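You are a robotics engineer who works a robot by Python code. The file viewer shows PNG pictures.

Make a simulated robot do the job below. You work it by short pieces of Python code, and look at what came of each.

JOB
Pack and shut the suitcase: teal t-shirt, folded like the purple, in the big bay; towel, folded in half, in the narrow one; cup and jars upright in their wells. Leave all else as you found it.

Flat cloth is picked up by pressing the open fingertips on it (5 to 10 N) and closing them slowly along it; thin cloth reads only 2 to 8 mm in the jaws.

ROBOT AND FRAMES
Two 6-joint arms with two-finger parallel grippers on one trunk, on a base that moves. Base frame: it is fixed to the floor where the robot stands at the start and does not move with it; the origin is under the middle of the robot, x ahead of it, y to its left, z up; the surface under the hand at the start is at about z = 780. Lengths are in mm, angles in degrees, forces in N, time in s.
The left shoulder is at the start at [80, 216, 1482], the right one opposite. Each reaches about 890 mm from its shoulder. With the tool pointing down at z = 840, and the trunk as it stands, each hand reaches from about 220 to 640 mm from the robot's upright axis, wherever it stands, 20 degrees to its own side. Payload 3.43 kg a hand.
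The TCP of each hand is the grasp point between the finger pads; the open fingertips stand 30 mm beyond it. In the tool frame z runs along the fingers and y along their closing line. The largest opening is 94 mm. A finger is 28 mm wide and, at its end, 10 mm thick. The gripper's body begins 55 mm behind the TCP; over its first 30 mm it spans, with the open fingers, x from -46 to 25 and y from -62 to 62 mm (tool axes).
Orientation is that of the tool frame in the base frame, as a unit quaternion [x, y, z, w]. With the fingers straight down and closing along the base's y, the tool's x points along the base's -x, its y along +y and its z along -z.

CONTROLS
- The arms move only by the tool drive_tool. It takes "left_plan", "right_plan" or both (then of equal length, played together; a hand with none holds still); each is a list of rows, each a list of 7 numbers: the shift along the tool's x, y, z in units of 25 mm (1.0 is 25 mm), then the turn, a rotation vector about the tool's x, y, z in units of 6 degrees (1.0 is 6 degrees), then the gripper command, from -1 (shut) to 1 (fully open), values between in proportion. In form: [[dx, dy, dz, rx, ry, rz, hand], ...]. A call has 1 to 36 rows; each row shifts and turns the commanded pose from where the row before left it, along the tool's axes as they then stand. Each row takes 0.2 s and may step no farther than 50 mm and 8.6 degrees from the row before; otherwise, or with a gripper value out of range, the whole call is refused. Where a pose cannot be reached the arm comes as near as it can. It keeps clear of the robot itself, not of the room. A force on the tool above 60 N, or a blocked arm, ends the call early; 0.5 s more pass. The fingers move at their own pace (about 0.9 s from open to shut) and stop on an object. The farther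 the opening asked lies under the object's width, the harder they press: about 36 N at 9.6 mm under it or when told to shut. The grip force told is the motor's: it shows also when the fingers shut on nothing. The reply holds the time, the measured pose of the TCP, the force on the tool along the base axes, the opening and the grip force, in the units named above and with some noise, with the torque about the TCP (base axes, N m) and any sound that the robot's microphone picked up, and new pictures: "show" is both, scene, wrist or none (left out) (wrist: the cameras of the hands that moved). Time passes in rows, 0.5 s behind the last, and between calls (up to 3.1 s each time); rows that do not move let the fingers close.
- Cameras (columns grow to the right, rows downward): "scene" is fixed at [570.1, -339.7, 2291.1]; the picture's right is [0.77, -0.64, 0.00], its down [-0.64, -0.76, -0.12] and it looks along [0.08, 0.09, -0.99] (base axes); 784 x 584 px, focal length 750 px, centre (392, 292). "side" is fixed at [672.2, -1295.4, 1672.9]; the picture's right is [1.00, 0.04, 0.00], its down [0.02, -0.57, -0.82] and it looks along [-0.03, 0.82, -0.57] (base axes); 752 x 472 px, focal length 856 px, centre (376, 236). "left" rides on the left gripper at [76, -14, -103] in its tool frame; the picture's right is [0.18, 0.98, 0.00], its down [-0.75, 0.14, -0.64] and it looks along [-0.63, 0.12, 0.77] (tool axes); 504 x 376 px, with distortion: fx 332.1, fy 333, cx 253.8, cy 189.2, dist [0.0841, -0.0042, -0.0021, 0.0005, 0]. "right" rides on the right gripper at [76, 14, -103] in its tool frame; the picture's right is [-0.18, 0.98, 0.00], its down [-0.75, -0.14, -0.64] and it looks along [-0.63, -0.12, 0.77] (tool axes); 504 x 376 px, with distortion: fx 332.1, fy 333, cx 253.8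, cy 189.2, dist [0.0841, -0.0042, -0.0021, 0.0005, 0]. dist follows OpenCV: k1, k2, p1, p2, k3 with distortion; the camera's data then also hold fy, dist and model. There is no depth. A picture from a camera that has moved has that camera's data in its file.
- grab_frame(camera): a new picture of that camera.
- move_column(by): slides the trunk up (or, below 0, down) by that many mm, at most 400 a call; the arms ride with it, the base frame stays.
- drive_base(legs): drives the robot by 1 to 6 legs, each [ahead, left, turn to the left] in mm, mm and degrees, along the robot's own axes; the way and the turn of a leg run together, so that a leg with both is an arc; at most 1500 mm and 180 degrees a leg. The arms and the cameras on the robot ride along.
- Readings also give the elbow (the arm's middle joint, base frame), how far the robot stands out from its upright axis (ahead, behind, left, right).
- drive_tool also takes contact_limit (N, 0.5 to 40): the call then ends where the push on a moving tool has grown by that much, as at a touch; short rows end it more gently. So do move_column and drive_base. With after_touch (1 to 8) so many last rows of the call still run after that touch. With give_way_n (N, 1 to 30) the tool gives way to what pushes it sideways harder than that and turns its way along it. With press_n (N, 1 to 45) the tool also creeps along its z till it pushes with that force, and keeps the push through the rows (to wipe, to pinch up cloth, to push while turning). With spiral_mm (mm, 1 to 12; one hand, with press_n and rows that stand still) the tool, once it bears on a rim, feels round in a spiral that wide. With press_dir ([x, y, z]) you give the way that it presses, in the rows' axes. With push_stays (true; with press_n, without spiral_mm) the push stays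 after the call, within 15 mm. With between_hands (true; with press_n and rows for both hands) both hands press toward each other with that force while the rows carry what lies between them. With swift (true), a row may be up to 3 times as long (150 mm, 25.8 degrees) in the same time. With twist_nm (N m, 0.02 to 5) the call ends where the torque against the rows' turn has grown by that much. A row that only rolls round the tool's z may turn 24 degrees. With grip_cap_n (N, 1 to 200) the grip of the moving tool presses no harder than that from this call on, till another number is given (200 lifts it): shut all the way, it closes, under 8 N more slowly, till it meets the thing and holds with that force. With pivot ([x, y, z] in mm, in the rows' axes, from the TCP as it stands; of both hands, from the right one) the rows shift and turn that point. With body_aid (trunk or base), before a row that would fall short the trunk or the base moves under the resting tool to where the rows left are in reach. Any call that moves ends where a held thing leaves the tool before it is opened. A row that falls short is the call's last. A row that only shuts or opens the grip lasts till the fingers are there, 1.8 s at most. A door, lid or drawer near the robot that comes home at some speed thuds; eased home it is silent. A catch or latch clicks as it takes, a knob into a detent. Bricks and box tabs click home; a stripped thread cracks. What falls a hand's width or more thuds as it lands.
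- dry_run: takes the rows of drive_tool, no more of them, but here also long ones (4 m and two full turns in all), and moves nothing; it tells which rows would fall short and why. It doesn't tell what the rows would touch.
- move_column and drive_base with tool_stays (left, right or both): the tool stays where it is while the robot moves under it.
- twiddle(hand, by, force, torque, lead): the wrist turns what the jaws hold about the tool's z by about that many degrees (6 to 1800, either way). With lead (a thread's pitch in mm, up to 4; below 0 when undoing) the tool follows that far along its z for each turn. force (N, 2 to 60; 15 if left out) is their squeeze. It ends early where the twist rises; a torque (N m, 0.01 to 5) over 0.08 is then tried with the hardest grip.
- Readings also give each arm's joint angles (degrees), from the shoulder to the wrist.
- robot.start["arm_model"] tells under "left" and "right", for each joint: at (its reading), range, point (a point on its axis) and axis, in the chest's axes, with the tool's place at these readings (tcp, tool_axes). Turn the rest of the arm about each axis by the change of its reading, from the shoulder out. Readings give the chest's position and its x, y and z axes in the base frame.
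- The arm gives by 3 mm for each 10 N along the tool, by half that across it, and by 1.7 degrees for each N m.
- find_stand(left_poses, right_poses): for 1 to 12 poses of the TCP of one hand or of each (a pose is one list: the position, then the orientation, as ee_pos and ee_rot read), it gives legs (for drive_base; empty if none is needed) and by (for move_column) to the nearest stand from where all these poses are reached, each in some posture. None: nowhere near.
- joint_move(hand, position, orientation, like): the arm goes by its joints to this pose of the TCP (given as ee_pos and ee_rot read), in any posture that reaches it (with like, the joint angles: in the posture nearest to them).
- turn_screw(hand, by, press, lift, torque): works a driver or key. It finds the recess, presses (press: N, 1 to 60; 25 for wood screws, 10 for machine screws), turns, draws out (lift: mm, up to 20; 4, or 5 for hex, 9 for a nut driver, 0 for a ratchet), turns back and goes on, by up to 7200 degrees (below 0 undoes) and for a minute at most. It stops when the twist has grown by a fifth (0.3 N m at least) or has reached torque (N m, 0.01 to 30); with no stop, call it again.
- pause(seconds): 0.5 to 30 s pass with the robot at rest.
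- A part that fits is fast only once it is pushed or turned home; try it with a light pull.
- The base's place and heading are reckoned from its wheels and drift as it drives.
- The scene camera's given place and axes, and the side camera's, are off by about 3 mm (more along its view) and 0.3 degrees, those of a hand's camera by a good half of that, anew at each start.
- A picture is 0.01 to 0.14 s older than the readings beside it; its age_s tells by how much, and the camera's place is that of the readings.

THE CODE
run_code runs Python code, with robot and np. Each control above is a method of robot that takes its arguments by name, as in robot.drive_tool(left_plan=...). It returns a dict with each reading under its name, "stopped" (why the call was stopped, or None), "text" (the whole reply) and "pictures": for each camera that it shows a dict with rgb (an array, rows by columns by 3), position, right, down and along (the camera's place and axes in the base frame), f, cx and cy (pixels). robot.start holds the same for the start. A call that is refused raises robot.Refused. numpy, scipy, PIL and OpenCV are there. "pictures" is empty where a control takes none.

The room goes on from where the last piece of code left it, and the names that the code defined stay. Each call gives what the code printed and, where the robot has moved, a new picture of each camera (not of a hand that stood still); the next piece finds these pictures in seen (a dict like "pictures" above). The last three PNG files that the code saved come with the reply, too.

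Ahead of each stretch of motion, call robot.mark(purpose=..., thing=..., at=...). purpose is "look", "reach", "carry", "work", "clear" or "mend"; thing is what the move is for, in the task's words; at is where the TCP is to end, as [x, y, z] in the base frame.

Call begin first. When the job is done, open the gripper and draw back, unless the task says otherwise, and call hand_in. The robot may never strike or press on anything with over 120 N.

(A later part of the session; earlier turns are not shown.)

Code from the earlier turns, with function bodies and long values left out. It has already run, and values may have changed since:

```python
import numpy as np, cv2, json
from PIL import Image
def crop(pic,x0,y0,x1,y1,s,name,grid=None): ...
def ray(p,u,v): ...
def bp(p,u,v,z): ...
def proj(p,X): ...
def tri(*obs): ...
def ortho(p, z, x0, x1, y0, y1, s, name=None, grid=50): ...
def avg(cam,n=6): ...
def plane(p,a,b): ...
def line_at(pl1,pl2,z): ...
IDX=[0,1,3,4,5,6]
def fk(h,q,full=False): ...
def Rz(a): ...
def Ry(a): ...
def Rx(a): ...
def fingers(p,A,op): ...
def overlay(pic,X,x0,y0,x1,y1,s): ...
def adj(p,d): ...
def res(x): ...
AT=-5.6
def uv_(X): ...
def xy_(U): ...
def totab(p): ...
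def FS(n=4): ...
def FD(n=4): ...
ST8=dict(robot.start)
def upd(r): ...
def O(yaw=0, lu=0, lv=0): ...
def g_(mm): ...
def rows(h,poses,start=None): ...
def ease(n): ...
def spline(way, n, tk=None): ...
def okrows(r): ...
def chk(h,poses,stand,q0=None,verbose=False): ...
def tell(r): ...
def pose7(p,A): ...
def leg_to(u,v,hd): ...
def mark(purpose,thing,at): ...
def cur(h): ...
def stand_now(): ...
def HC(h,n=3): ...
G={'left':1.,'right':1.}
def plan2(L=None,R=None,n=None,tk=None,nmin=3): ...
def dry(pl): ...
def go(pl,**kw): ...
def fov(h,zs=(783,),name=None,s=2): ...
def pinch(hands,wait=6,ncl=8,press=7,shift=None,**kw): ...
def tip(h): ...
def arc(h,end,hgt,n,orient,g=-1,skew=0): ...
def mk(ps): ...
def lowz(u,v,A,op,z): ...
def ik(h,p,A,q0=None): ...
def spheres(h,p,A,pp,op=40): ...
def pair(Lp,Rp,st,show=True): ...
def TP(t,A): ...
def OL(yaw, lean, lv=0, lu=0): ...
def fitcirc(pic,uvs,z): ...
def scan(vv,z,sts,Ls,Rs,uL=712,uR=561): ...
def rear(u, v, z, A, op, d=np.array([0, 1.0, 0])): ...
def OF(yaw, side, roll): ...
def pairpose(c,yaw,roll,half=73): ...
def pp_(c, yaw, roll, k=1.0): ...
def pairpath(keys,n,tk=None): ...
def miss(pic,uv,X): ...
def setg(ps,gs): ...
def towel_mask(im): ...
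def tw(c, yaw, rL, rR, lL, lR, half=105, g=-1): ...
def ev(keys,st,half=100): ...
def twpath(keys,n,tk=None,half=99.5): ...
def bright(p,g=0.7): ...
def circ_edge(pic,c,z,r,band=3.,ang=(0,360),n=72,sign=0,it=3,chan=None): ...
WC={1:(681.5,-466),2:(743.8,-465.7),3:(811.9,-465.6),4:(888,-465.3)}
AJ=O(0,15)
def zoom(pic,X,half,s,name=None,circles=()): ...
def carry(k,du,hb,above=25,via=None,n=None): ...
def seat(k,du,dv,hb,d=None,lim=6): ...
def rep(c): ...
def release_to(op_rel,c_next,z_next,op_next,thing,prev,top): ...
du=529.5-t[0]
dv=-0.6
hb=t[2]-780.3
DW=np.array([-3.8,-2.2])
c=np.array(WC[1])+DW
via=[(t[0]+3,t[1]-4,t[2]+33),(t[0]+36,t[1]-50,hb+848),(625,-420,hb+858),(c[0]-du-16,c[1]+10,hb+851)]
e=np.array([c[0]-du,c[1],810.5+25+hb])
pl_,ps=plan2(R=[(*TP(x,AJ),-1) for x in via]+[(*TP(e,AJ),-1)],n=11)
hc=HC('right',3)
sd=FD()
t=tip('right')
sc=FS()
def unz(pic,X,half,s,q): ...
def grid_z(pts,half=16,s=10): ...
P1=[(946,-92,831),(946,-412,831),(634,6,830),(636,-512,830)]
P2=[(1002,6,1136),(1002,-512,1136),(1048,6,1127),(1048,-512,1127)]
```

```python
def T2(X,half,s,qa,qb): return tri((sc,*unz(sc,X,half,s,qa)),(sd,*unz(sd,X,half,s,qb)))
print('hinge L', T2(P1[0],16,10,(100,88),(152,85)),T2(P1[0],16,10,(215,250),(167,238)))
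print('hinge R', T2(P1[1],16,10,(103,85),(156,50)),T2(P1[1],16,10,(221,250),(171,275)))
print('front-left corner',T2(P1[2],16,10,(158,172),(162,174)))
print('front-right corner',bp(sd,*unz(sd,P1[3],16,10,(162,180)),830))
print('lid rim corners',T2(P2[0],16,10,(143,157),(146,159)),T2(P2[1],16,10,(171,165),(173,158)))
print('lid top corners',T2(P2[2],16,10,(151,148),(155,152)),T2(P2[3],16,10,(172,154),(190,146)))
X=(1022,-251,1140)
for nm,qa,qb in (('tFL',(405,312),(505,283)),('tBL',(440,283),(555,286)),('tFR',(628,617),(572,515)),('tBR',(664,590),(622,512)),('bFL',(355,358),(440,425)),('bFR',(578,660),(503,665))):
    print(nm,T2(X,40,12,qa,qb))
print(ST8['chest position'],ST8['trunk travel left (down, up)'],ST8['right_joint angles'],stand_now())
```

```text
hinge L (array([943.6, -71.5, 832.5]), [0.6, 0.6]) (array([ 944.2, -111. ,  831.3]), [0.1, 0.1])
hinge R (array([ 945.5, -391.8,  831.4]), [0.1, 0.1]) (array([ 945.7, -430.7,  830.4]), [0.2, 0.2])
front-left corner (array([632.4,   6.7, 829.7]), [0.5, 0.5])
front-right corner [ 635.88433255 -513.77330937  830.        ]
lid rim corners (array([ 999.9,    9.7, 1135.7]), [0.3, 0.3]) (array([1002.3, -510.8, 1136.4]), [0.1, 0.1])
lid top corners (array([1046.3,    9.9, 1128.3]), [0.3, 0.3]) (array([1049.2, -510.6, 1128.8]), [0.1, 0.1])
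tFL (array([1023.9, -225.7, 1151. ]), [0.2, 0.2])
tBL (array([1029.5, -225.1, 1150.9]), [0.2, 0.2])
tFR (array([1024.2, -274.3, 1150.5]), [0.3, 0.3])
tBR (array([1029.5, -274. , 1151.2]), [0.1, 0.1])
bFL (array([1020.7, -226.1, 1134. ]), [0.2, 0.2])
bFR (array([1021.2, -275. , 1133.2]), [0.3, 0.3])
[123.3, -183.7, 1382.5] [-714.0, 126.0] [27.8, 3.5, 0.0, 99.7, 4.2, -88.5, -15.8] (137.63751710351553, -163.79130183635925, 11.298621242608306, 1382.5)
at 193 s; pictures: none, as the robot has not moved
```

```python
HG=np.array([942.9,831.2]); VT=-254.5
def Pw(phi,r=324.5,n=23.,hg=None,v=None):
    f=np.radians(phi); hg=HG if hg is None else hg
    return np.array([hg[0]-r*np.cos(f)+n*np.sin(f),VT if v is None else v,hg[1]+r*np.sin(f)+n*np.cos(f)])
def lidpose(phi,L,a=4.,b=0.5,**kw):
    A=O(0,L); return TP(Pw(phi,**kw)+a*A[:,2]-b*A[:,0]*(-1),A)
print(IDX, ST8['right_joint angles'], ST8['right_elbow'])
for j in robot.start['arm_model']['right']['joints'] if 'joints' in robot.start['arm_model']['right'] else robot.start['arm_model']['right']: print(j)
st=stand_now()
q0=np.array(ST8['right_joint angles'])
for Ls in ([(100.5,30),(75,40),(45,48),(0,50)],[(100.5,35),(75,45),(45,54),(0,54)],[(100.5,25),(75,33),(45,42),(0,46)]):
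    ph=np.linspace(100.5,0,11); L=np.interp(-ph,[-x[0] for x in Ls],[x[1] for x in Ls]); print(Ls)
    chk('right',[lidpose(a,b) for a,b in zip(ph,L)],st,q0=q0,verbose=True)
```

```text
[0, 1, 3, 4, 5, 6] [27.8, 3.5, 0.0, 99.7, 4.2, -88.5, -15.8] [280.0, -413.0, 1023.0]
at
range
point
axis
slides
tcp
tool_axes
[(100.5, 30), (75, 40), (45, 48), (0, 50)]
right [1011. -254. 1168.] 0.0 [  2.  67.  43.  -5. -80.   9.] elbow [ 601. -304. 1274.]
right [ 954. -254. 1177.] 0.0 [  1.  53.  73.  -6. -92.   8.] elbow [ 564. -304. 1192.]
right [ 895. -254. 1175.] 0.0 [ -0.  42.  93.  -7. -98.   8.] elbow [ 523. -305. 1139.]
right [ 838. -254. 1164.] 0.0 [  -2.   32.  108.   -9. -100.    9.] elbow [ 478. -308. 1097.]
right [ 784. -254. 1143.] 0.0 [ -4.  23. 120. -11. -99.   9.] elbow [ 425. -314. 1062.]
right [ 734. -254. 1113.] 0.0 [ -7.  12. 128. -13. -94.  11.] elbow [ 362. -326. 1035.]
right [ 690. -254. 1075.] 0.0 [ -9.   1. 133. -15. -87.  15.] elbow [ 297. -345. 1021.]
right [ 654. -254. 1031.] 0.0 [-12.  -9. 133. -18. -78.  20.] elbow [ 240. -367. 1019.]
right [ 626. -254.  981.] 0.0 [-15. -17. 130. -21. -68.  26.] elbow [ 196. -390. 1025.]
right [ 607. -254.  927.] 0.0 [-17. -22. 123. -25. -58.  33.] elbow [ 171. -407. 1032.]
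right [ 598. -254.  871.] 0.0 [-19. -23. 114. -30. -49.  41.] elbow [ 165. -413. 1035.]
[(100.5, 35), (75, 45), (45, 54), (0, 54)]
right [1009. -254. 1167.] 0.0 [  2.  62.  52.  -5. -79.   9.] elbow [ 590. -305. 1243.]
right [ 952. -254. 1175.] 0.0 [  1.  49.  78.  -7. -88.   8.] elbow [ 551. -305. 1174.]
right [ 893. -254. 1174.] 0.0 [ -1.  39.  96.  -8. -93.   8.] elbow [ 509. -306. 1125.]
right [ 836. -254. 1162.] 0.0 [ -2.  29. 111. -10. -94.   9.] elbow [ 461. -310. 1085.]
right [ 782. -254. 1141.] 0.0 [ -5.  19. 122. -12. -92.  10.] elbow [ 405. -318. 1052.]
right [ 732. -254. 1111.] 0.0 [ -7.   8. 129. -15. -86.  13.] elbow [ 339. -332. 1029.]
right [ 689. -254. 1073.] 0.0 [-10.  -3. 133. -18. -78.  17.] elbow [ 274. -353. 1019.]
right [ 653. -254. 1029.] 0.0 [-13. -12. 133. -21. -70.  22.] elbow [ 221. -377. 1021.]
right [ 625. -254.  979.] 0.0 [-16. -19. 129. -25. -61.  30.] elbow [ 183. -399. 1029.]
right [ 606. -254.  925.] 0.0 [-19. -23. 122. -31. -53.  38.] elbow [ 163. -414. 1035.]
right [ 597. -254.  869.] 0.0 [-20. -24. 112. -37. -45.  47.] elbow [ 161. -418. 1037.]
[(100.5, 25), (75, 33), (45, 42), (0, 46)]
right [1013. -254. 1169.] 0.0 [  2.  74.  28.  -4. -78.   9.] elbow [ 613. -304. 1321.]
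right [ 956. -254. 1178.] 0.0 [  1.  57.  66.  -5. -95.   8.] elbow [ 577. -304. 1216.]
right [ 898. -254. 1177.] 0.0 [   0.   46.   87.   -6. -103.    8.] elbow [ 540. -304. 1160.]
right [ 840. -254. 1166.] 0.0 [  -1.   37.  103.   -7. -106.    8.] elbow [ 498. -305. 1115.]
right [ 786. -254. 1145.] 0.0 [  -3.   27.  116.   -9. -106.    9.] elbow [ 448. -310. 1076.]
right [ 736. -254. 1115.] 0.0 [  -6.   16.  126.  -11. -102.   11.] elbow [ 387. -320. 1044.]
right [ 692. -254. 1077.] 0.0 [ -8.   5. 131. -13. -95.  13.] elbow [ 321. -337. 1025.]
right [ 656. -254. 1033.] 0.0 [-11.  -5. 133. -15. -86.  18.] elbow [ 260. -358. 1019.]
right [ 628. -254.  983.] 0.0 [-14. -14. 130. -18. -76.  23.] elbow [ 211. -381. 1022.]
right [ 609. -254.  928.] 0.0 [-16. -19. 124. -21. -64.  29.] elbow [ 181. -399. 1029.]
right [ 599. -254.  872.] 0.0 [-17. -22. 115. -25. -54.  36.] elbow [ 171. -407. 1032.]
at 193 s; pictures: none, as the robot has not moved
```

```python
def lidpose(phi,L,a=4.7,b=0.5,**kw):
    A=O(0,L); return TP(Pw(phi,**kw)+a*A[:,2]-b*A[:,0],A)
pg,AL=lidpose(100.5,30); tg=pg+30*AL[:,2]; print('grasp tip',tg)
t=tip('right'); pre=tg-28*AL[:,2]
way=[(*TP((t[0]-1,t[1],880),AJ),g_(40)),(*TP((t[0]+25,t[1]+30,955),O(0,19)),g_(50)),(*TP((845,-315,1125),O(0,30)),g_(70)),(*TP((955,-260,1178),O(0,31)),g_(70)),(*TP(pre,AL),g_(70))]
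G['right']=g_(40)
pl_,ps=plan2(R=way,nmin=17)
for p,A,g in ps['right']: print((p+30*A[:,2]).round(), round(g,2))
r=dry(pl_)
if 'every row' in r['text']:
    mark('clear','yellow jar',(673,-467,910))
    go({'right_plan':[[0,0,0,0,0,0,g_(40)]]})
    pl_,ps=plan2(R=way,nmin=17)
    mark('reach','suitcase lid',pg); go(pl_)
    hc=HC('right',3); sd=FD(); sc=FS(); print(tip('right'))
    Image.fromarray(cv2.resize(bright(hc)['rgb'],None,fx=2.5,fy=2.5,interpolation=cv2.INTER_CUBIC)).save('a.png')
    zoom(sd,(790,-465,830),110,4,'b.png');
```

```text
grasp tip [1027.4333036  -254.5        1142.25448102]
[ 681. -467.  849.] -0.15
[ 681. -467.  871.] -0.15
[ 683. -465.  898.] -0.1
[ 694. -452.  928.] -0.02
[ 709. -435.  959.] 0.07
[ 726. -417.  991.] 0.14
[ 747. -396. 1024.] 0.22
[ 772. -372. 1056.] 0.29
[ 799. -349. 1085.] 0.37
[ 828. -327. 1112.] 0.45
[ 857. -307. 1134.] 0.49
[ 888. -287. 1155.] 0.49
[ 920. -270. 1171.] 0.49
[ 950. -261. 1178.] 0.49
[ 976. -257. 1176.] 0.49
[ 998. -255. 1172.] 0.49
[1013. -254. 1167.] 0.49
17 rows; dry: every row is in reach
stopped: None clock 193.9
  left [470.  329.7 989.9] z-axis [ 0.37   0.337 -0.865] y [ 0.91 -0.34  0.25] F [0.7, -1.9, 0.0] open 93.9 grip 0.0
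  right [ 675.  -467.6  861.8] z-axis [ 0.26   0.    -0.966] y [0.01 1.   0.  ] F [-0.8, 0.0, -1.7] open 40.3 grip 0.1
{'left_mean force': [0.76, -1.85, -0.15], 'right_mean force': [-0.72, -0.04, -1.2], "right joints allow a turn about the tool's z of": [180.0, -150.0]}
stopped: None clock 197.8
  left [470.1 329.7 989.7] z-axis [ 0.37   0.337 -0.865] y [ 0.91 -0.34  0.25] F [0.7, -1.9, 0.0] open 93.9 grip 0.1
  right [ 996.7 -250.4 1189.7] z-axis [ 0.497  0.003 -0.868] y [-0.01  1.   -0.  ] F [0.3, 0.4, -2.7] open 68.4 grip 0.0
{"right joints allow a turn about the tool's z of": [160.0, -180.0]}
[1011.60800549 -250.29373651 1163.6741473 ]
at 198 s; pictures: scene, right, side, a.png, b.png
```

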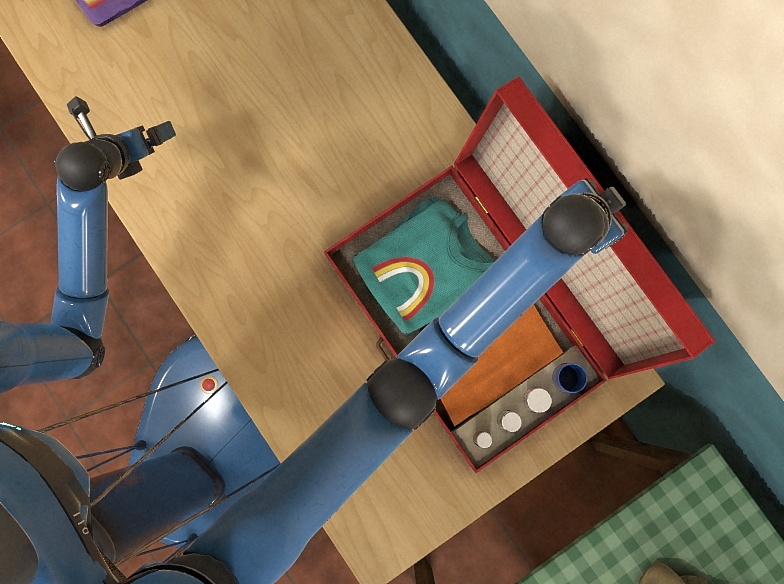

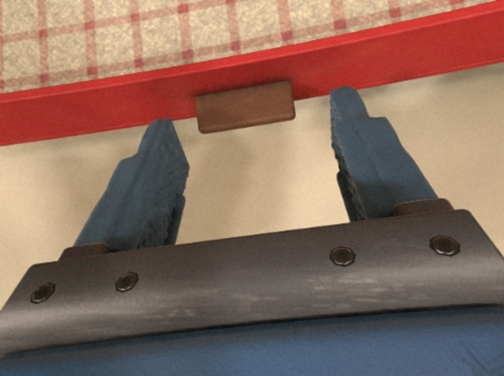

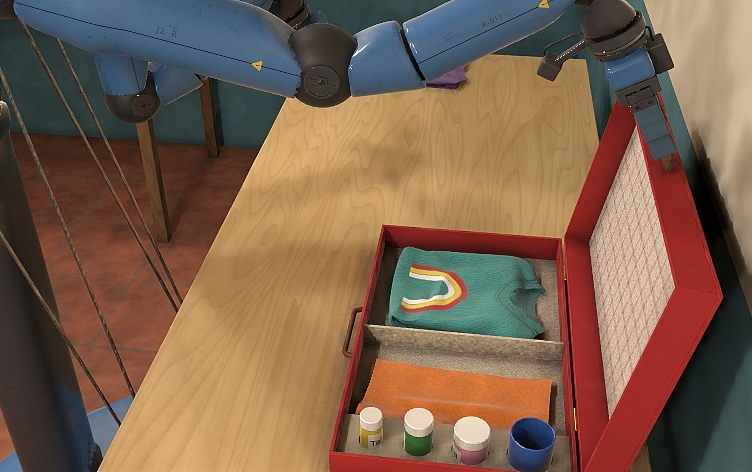

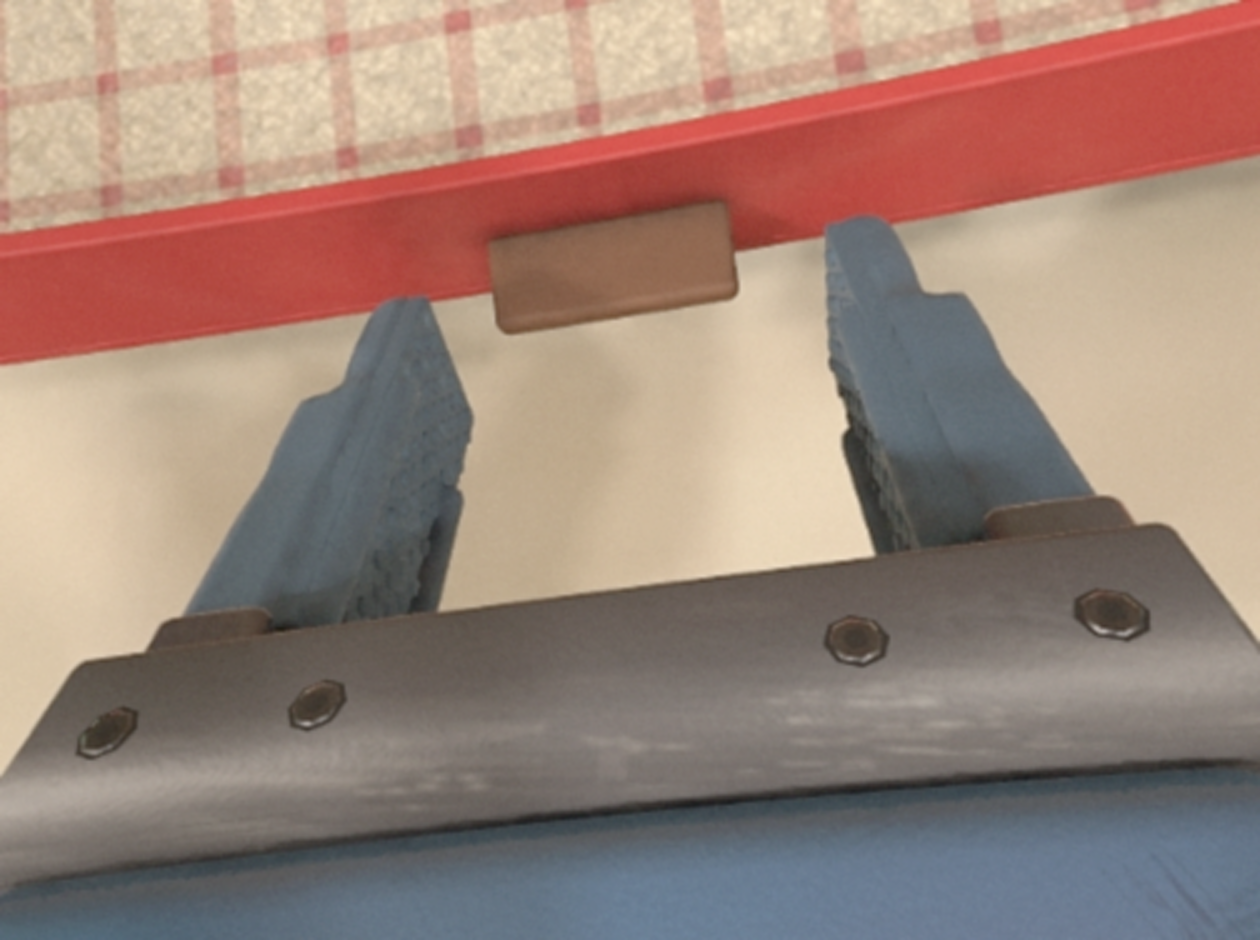

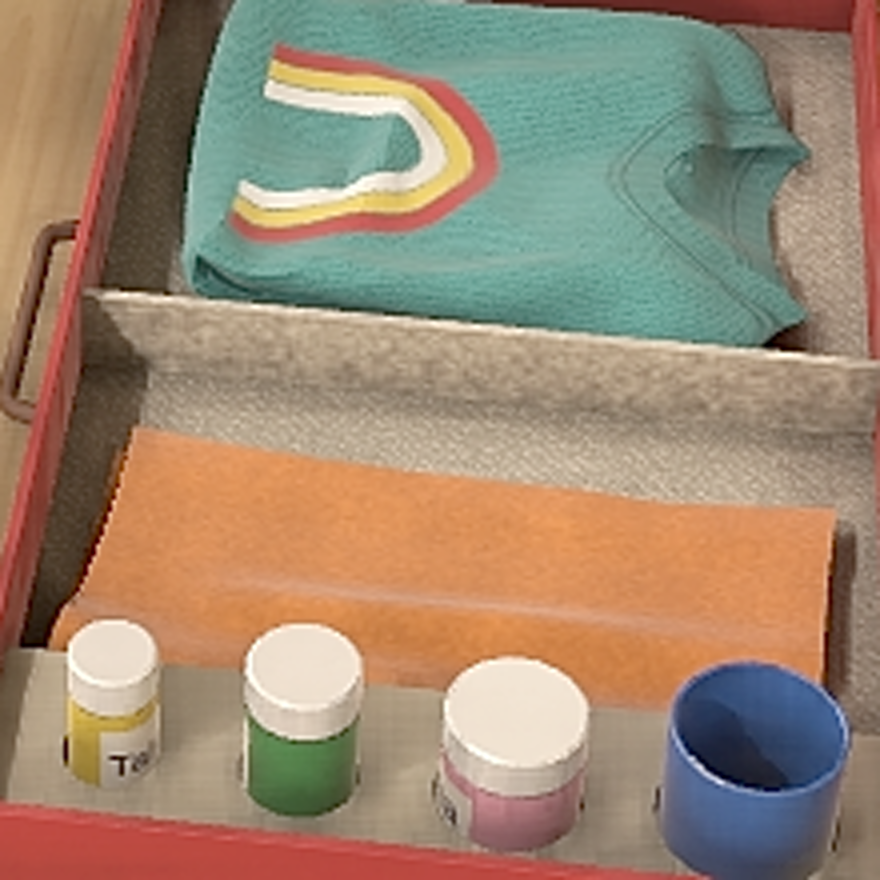

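```python
def lidlines(phi,hg,v,w=49.5):
    Ls=[]
    f=lambda r,n,dv: Pw(phi,r,n,hg,v)+[0,dv,0]
    for r,n in((310,0),(304,0),(310,47)): Ls.append((f(r,n,-90),f(r,n,90)))
    for r,n in((310,20),(330,20),(330,26)): Ls.append((f(r,n,-w/2),f(r,n,w/2)))
    for dv in(-w/2,w/2): Ls+= [(f(310,20,dv),f(330,20,dv)),(f(330,20,dv),f(330,26,dv))]
    return Ls
def ovl(pic,X,half,s,Ls,name):
    c=proj(pic,X); x0=int(np.clip(c[0]-half,0,pic['rgb'].shape[1]-2*half));y0=int(np.clip(c[1]-half,0,pic['rgb'].shape[0]-2*half))
    im=zoom(pic,X,half,s)
    for a,b in Ls:
        n=max(3,int(np.linalg.norm(a-b)/3))
        for q in proj(pic,np.linspace(a,b,n)): cv2.circle(im,(int((q[0]-x0+.5)*s),int((q[1]-y0+.5)*s)),2,(0,255,255),-1)
    Image.fromarray(im).save(name)
ovl(hc,Pw(100.5),75,7,lidlines(100.47,HG,VT),'a.png')
def fingerlines(p,A,op):
    Ls=[]
    for sy in(-1,1):
        for y in (op/2,op/2+10):
            c=lambda x,z: p+A@np.array([x,sy*y,z])
            Ls+=[(c(-14,30),c(14,30)),(c(-14,30),c(-14,10)),(c(14,30),c(14,10))]
    return Ls
p,A=cur('right')
ovl(hc,Pw(100.5),125,4,fingerlines(p,A,68.4),'c.png')
d=np.r_[np.array([1022,-251])-rep((1022,-251))-[0.4,0],0]; print(d)
ovl(sd,(1022,-251,1150),40,12,fingerlines(p+d,A,68.4)[:6]+lidlines(100.47,np.array([944.75,831.2]),-250)[3:],'b.png')
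```

```text
[1.8416 4.6345 0.    ]
at 198 s; pictures: a.png, c.png, b.png
```

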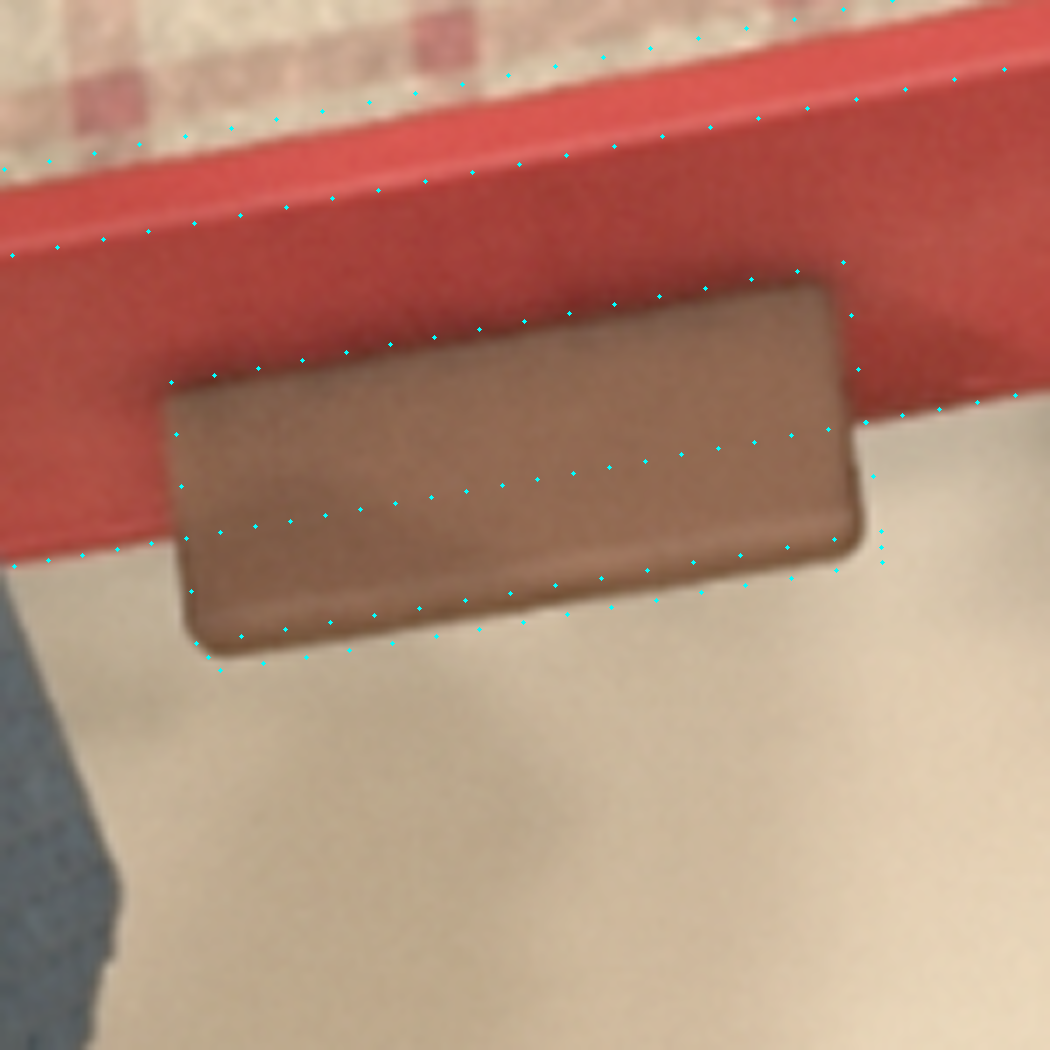

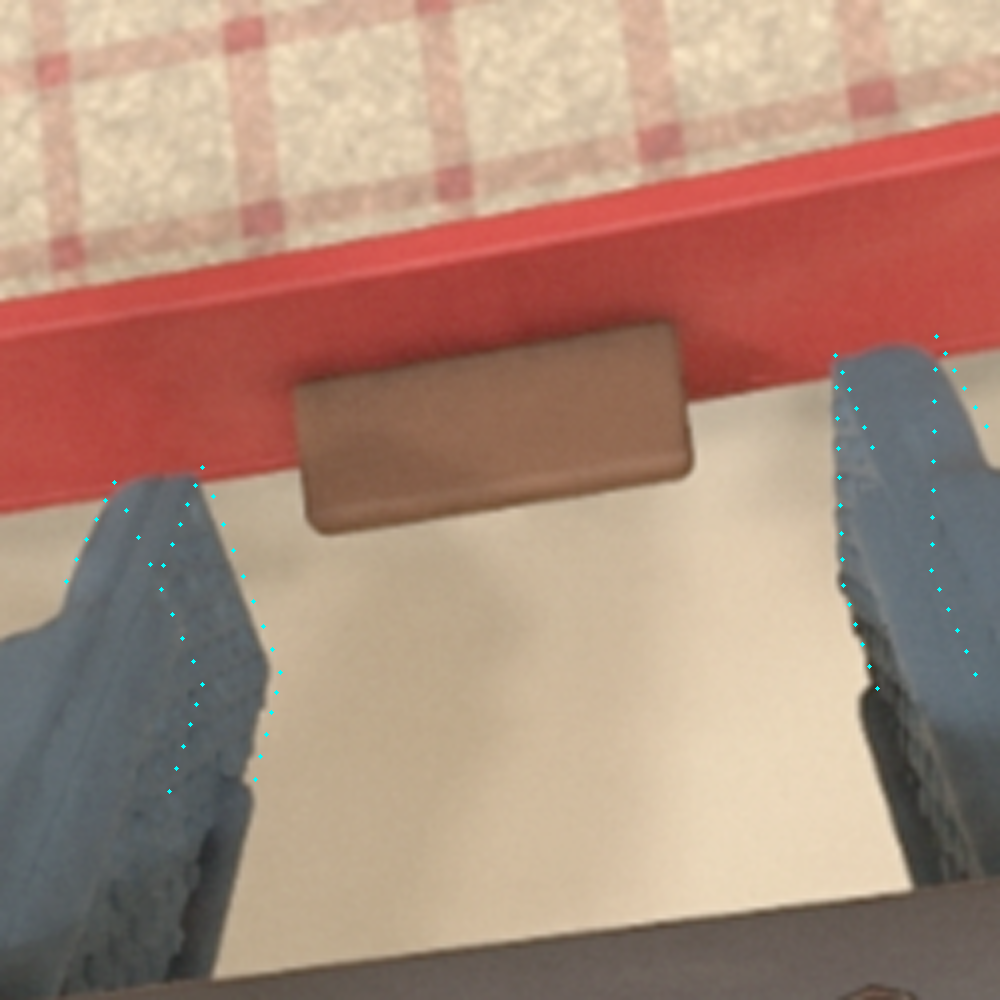

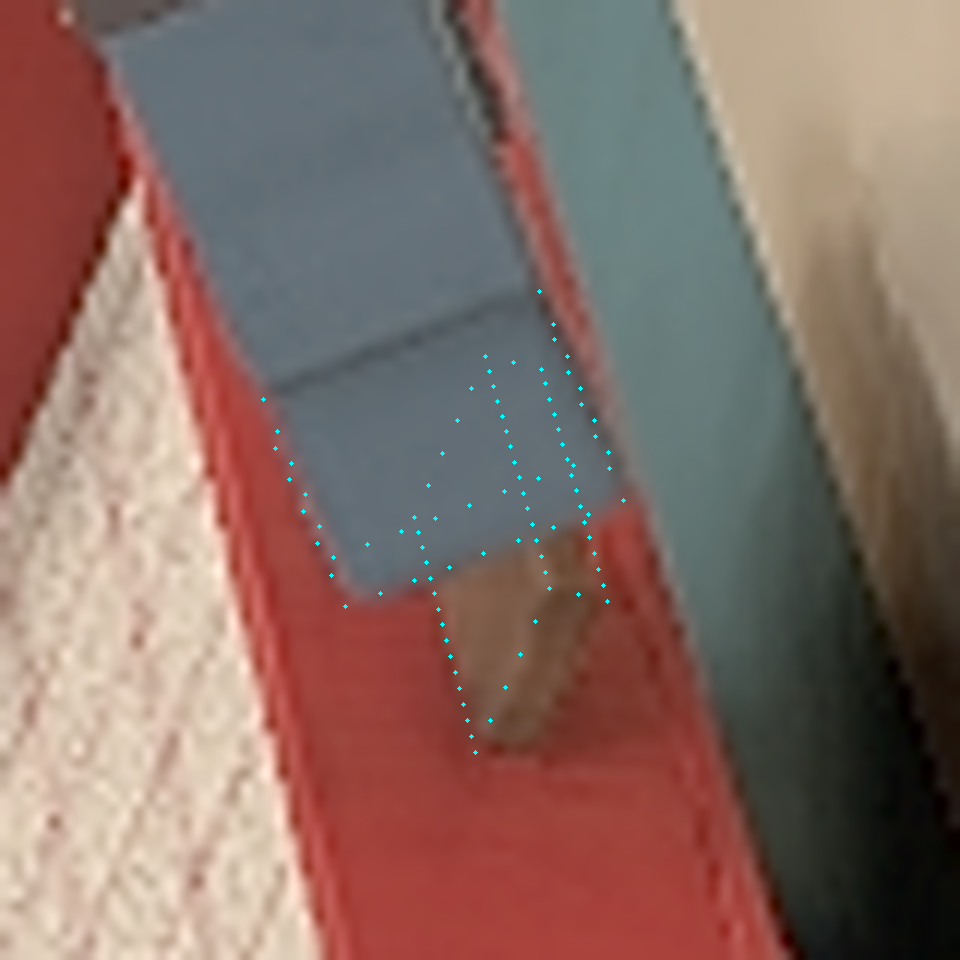

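```python
VT=-255.0
pg,AL=lidpose(100.47,30)
pl_,ps=plan2(R=[(pg-12*AL[:,2],AL,g_(68)),(pg,AL,g_(62))],n=5)
r=dry(pl_)
if 'every row' in r['text']:
    go(pl_)
    def inlid(X,phi,hg=None):
        hg=HG if hg is None else hg; f=np.radians(phi); d=np.array([X[0],X[2]])-hg
        return np.round([d@[-np.cos(f),np.sin(f)],d@[np.sin(f),np.cos(f)],X[1]],1)
    p,A=cur('right'); t=tip('right'); print('tip r,n,v',inlid(t,100.47),'corners',inlid(t+14*A[:,0],100.47),inlid(t-14*A[:,0],100.47),'P',inlid(t-4.7*A[:,2]+.5*A[:,0],100.47))
    hc=HC('right',3); sd=FD()
    ovl(hc,Pw(100.5),125,4,lidlines(100.47,HG,VT)+fingerlines(p,A,ST8['right_opening']),'a.png')
    zoom(sd,(1022,-251,1150),40,12,'b.png');
```

```text
5 rows; dry: every row is in reach
stopped: None clock 199.6
  left [470.  329.7 989.8] z-axis [ 0.37   0.337 -0.865] y [ 0.91 -0.34  0.25] F [0.7, -1.8, -0.1] open 93.9 grip 0.1
  right [1012.2 -254.8 1167.9] z-axis [ 0.503 -0.009 -0.864] y [ 0.    1.   -0.01] F [0.1, -0.9, -1.1] open 61.2 grip 0.1
{"right joints allow a turn about the tool's z of": [160.0, -180.0]}
tip r,n,v [ 320.9   26.5 -255. ] corners [ 311.8   15.9 -255.1] [ 330.1   37.1 -255. ] P [ 324.2   23.1 -255. ]
at 200 s; pictures: scene, right, side, a.png, b.png
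```

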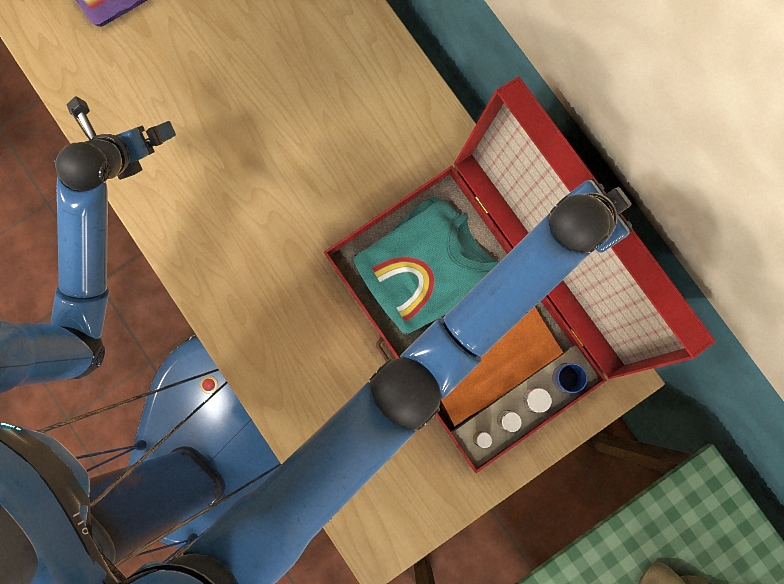

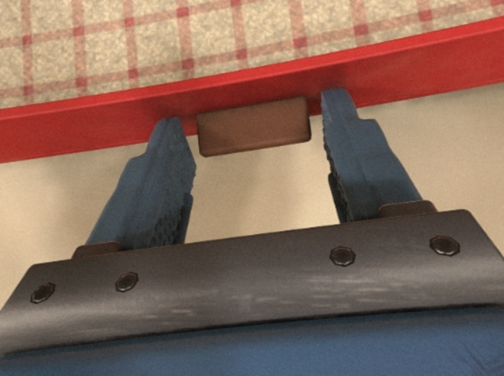

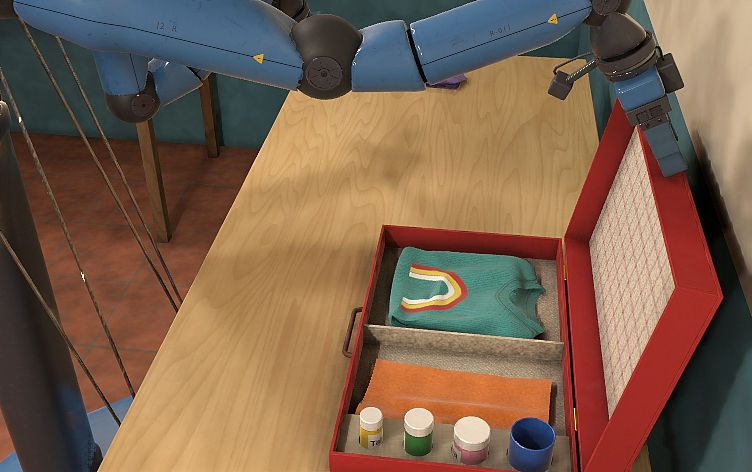

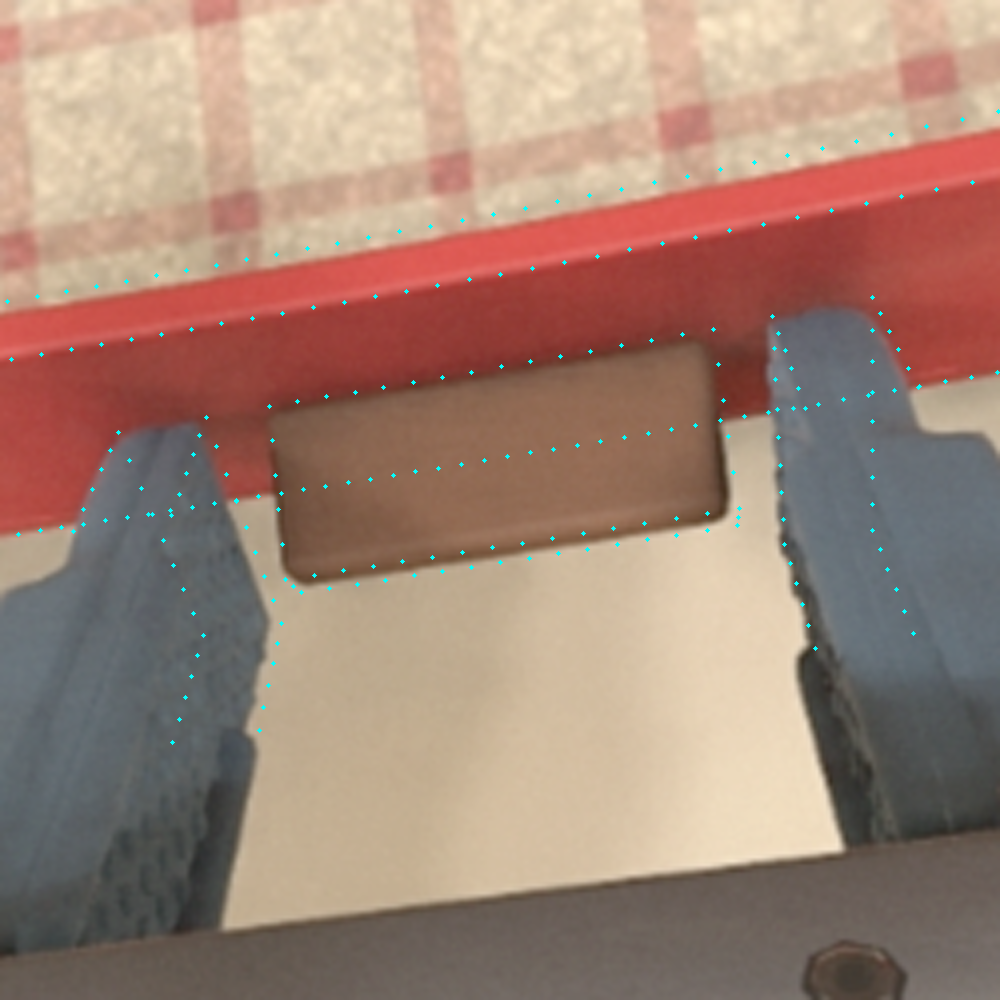

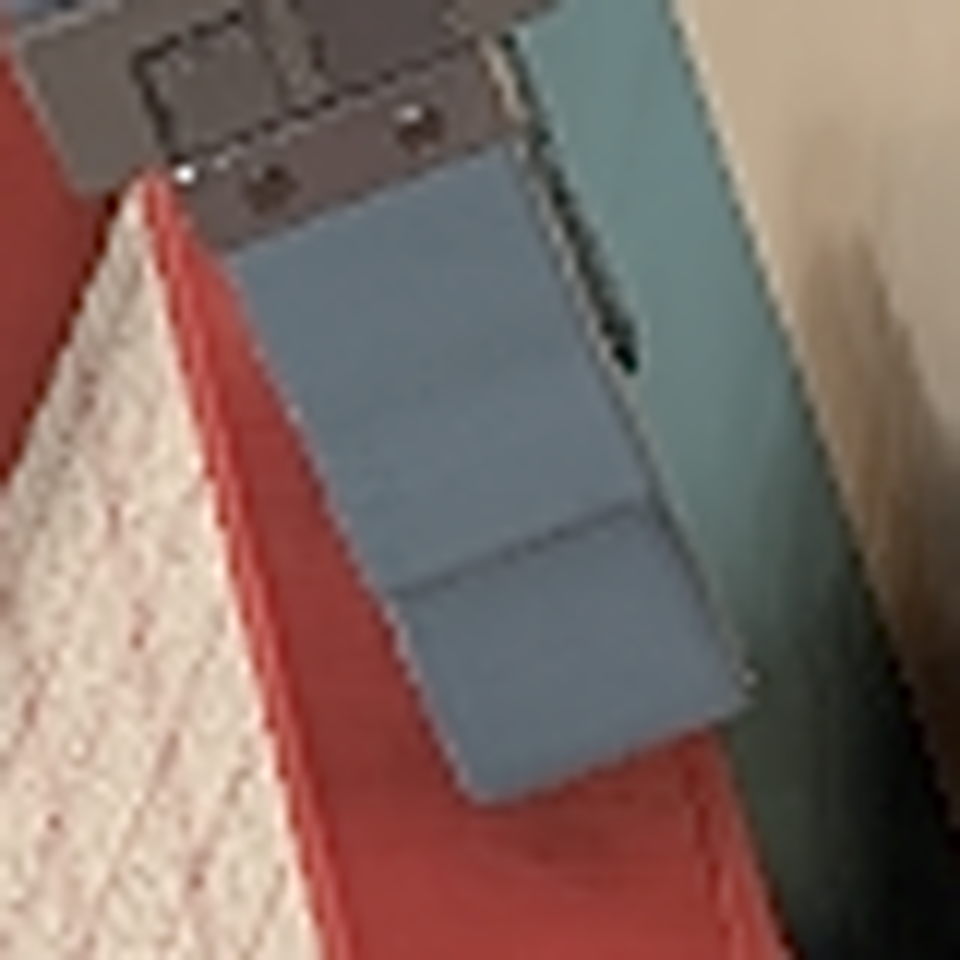

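```python
LS=[(100.47,30),(75,40),(45,49),(15,54),(0,54),(-5,54)]
Lf=lambda ph: float(np.interp(-ph,[-x[0] for x in LS],[x[1] for x in LS]))
def arc(phs,r=324.3): return {'right_plan':rows('right',[(*lidpose(a,Lf(a),r=r),-1) for a in phs])}
def state():
    p,A=cur('right'); t=tip('right'); P=t-4.7*A[:,2]+.5*A[:,0]; d=np.array([P[0],P[2]])-HG
    R_=np.linalg.norm(d); ph=np.degrees(np.arctan2(d[1],-d[0])-np.arctan2(23,324.3)); f=np.radians(ph)
    F=np.array(ST8['right_wrist_force']); F=Rz(-AT)@F
    print('phi',round(ph,2),'R',round(R_,1),'(nominal',round(np.hypot(324.3,23),1),') v',round(P[1],1),'F r,n,v',np.round([F[0]*-np.cos(f)+F[2]*np.sin(f),F[0]*np.sin(f)+F[2]*np.cos(f),F[1]],1),'torque',ST8['right_ft_torque']); return ph
r=go({'right_plan':[[0,0,0,0,0,0,-1]]},grip_cap_n=30); state()
r=dry(arc(np.linspace(100.47,0,26)[1:]))
if 46<ST8['right_opening']<52 and 'every row' in r['text']:
    mark('work','suitcase lid',lidpose(0,54)[0])
    phs=[99.3,97,93.5,89.5,85,80.5,76,71.5,67,63,60,58]
    r=go(arc(phs)); ph=state(); print(r['text'][-300:])
    hc=HC('right',3); sd=FD(); p,A=cur('right')
    ovl(hc,Pw(ph),125,4,lidlines(ph,HG,VT),'a.png')
    zoom(sd,Pw(ph)+[2,4,0],60,8,'b.png');
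```

```text
stopped: None clock 200.4
  left [469.9 329.8 989.8] z-axis [ 0.37   0.337 -0.865] y [ 0.91 -0.34  0.25] F [0.8, -1.8, -0.1] open 93.9 grip 0.0
  right [1012.  -254.9 1168.6] z-axis [ 0.503 -0.007 -0.864] y [ 0.01  1.   -0.01] F [-0.2, 1.0, -0.3] open 49.8 grip 29.1
{'left_mean force': [0.74, -1.84, -0.1], 'right_mean force': [0.22, 0.23, -0.67], "right joints allow a turn about the tool's z of": [160.0, -180.0]}
phi 100.42 R 325.6 (nominal 325.1 ) v -255.1 F r,n,v [-0.3 -0.2  1. ] torque [0.05, 0.06, -0.09]
25 rows; dry: every row is in reach
stopped: None clock 203.2
  left [469.7 330.5 989.5] z-axis [ 0.372  0.333 -0.866] y [ 0.9  -0.34  0.26] F [-0.7, -1.4, 0.5] open 93.9 grip 0.0
  right [ 772.  -254.5 1137. ] z-axis [ 0.71   0.001 -0.704] y [-0.  1. -0.] F [2.9, 5.4, -4.0] open 49.8 grip 29.7
{"right joints allow a turn about the tool's z of": [160.0, -180.0]}
phi 57.89 R 325.9 (nominal 325.1 ) v -254.5 F r,n,v [-4.6 -0.1  5.7] torque [-0.21, -0.25, -0.13]
n about the tool's z of: [160.0, -180.0]
trunk travel left (down, up): [-714.0, 126.0]
robot x, y, heading: [123.5, -184.7, 5.5]
stands out: [640.0, 400.0, 490.0, 340.0]
chest position: [124.3, -183.2, 1382.3]
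chest axes: [[0.9951, 0.0993, -0.0002], [-0.0993, 0.9951, -0.0009], [0.0001, 0.0009, 1.0]]
at 203 s; pictures: scene, right, side, a.png, b.png
```

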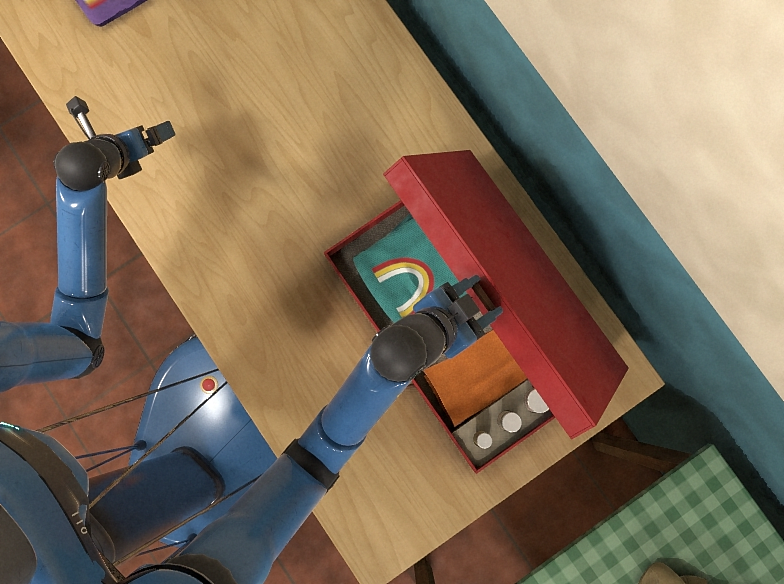

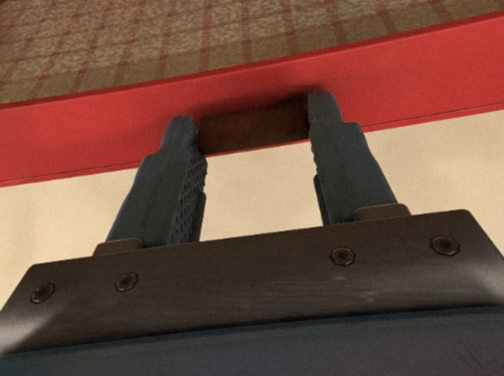

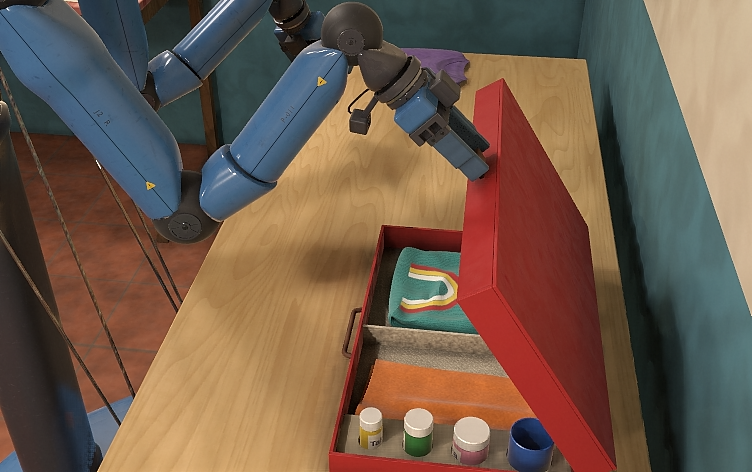

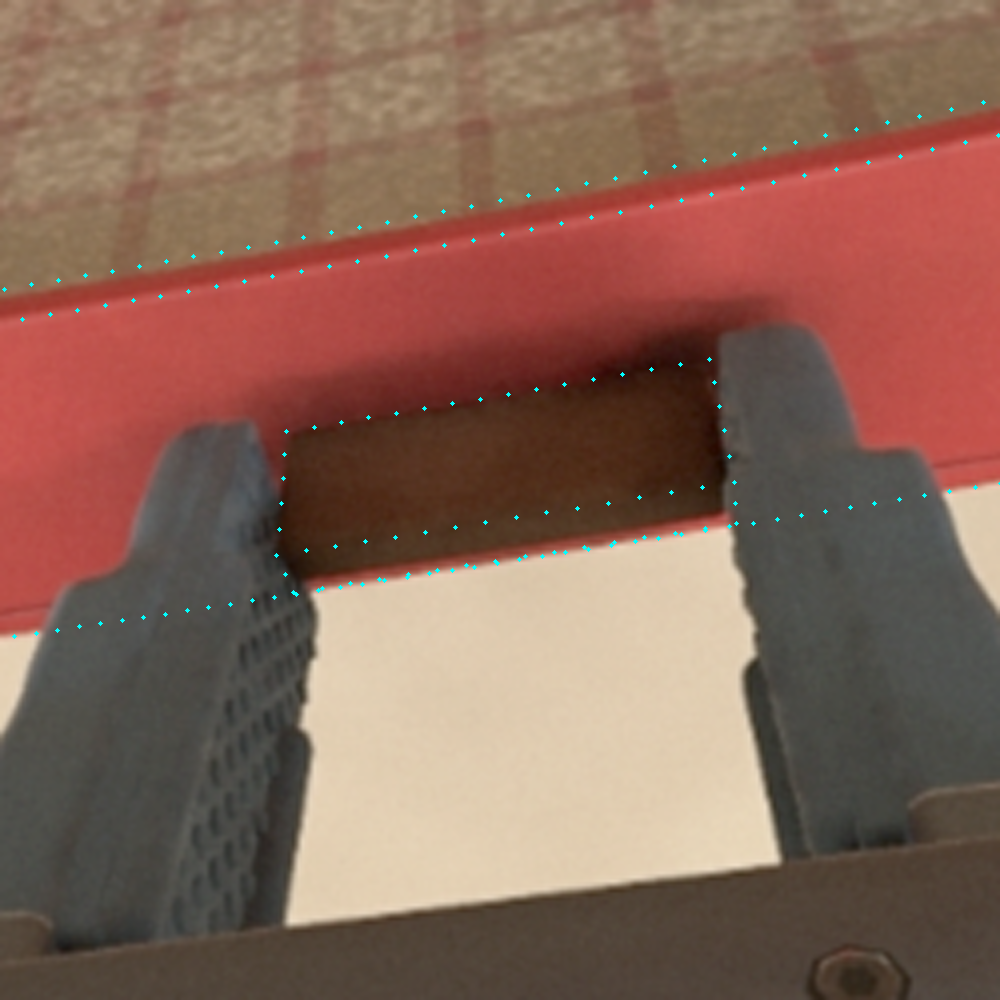

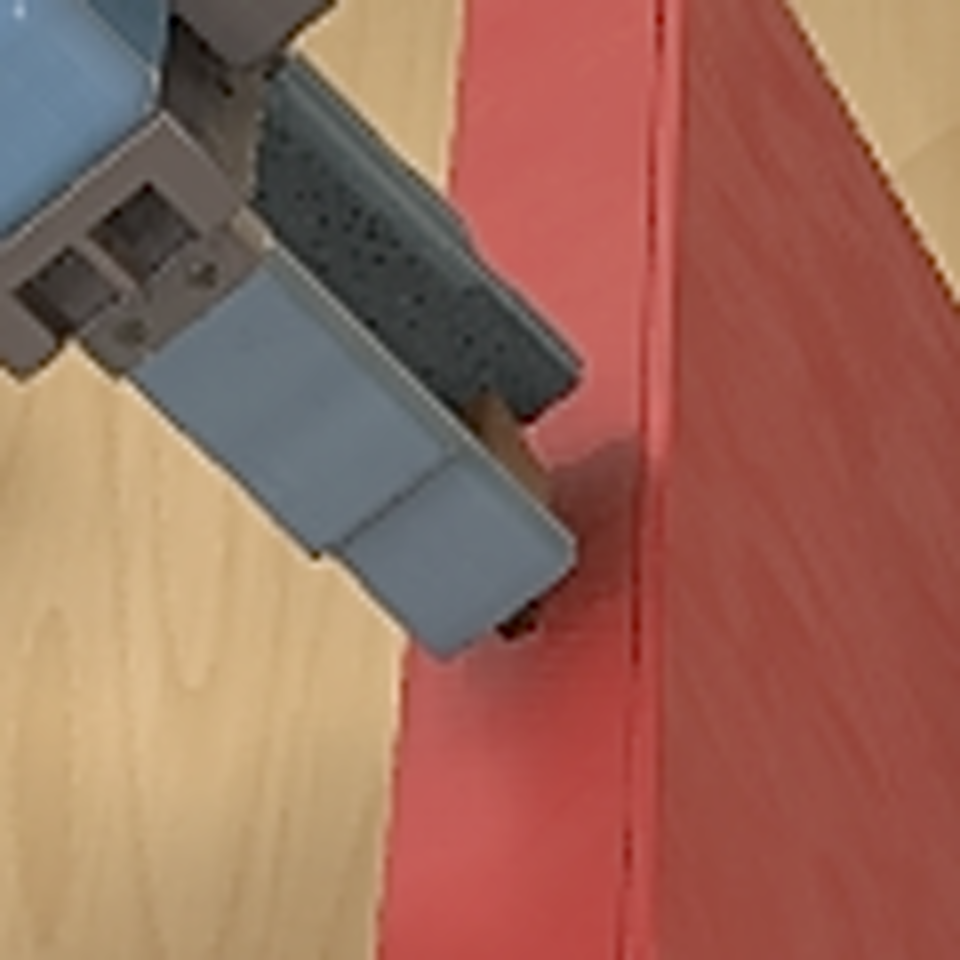

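```python
VT=-253.5
phs=[56,53,49,44.5,40,35.5,31,26.5,22,17.5,13.5,10,7.2,5.2,4]
pl_=arc(phs,r=323.7); r=dry(pl_)
if 'every row' in r['text']:
    r=go(pl_); ph=state()
    hc=HC('right',3); sd=FD(); p,A=cur('right')
    ovl(hc,Pw(ph),125,4,lidlines(ph,HG,VT),'a.png')
    zoom(sd,Pw(ph)+[2,4,0],60,8,'b.png');
```

```text
15 rows; dry: every row is in reach
stopped: None clock 206.5
  left [469.6 329.5 990.1] z-axis [ 0.372  0.336 -0.865] y [ 0.9  -0.34  0.26] F [-0.2, -1.0, 0.4] open 93.9 grip 0.1
  right [ 600.2 -254.4  892.8] z-axis [ 0.81  -0.    -0.587] y [0. 1. 0.] F [-1.9, 2.0, -2.8] open 49.8 grip 30.4
{"right joints allow a turn about the tool's z of": [130.0, -210.0]}
phi 4.12 R 325.8 (nominal 325.1 ) v -254.4 F r,n,v [ 1.9 -2.9  1.8] torque [0.01, -0.41, 0.38]
at 207 s; pictures: scene, right, side, a.png, b.png
```

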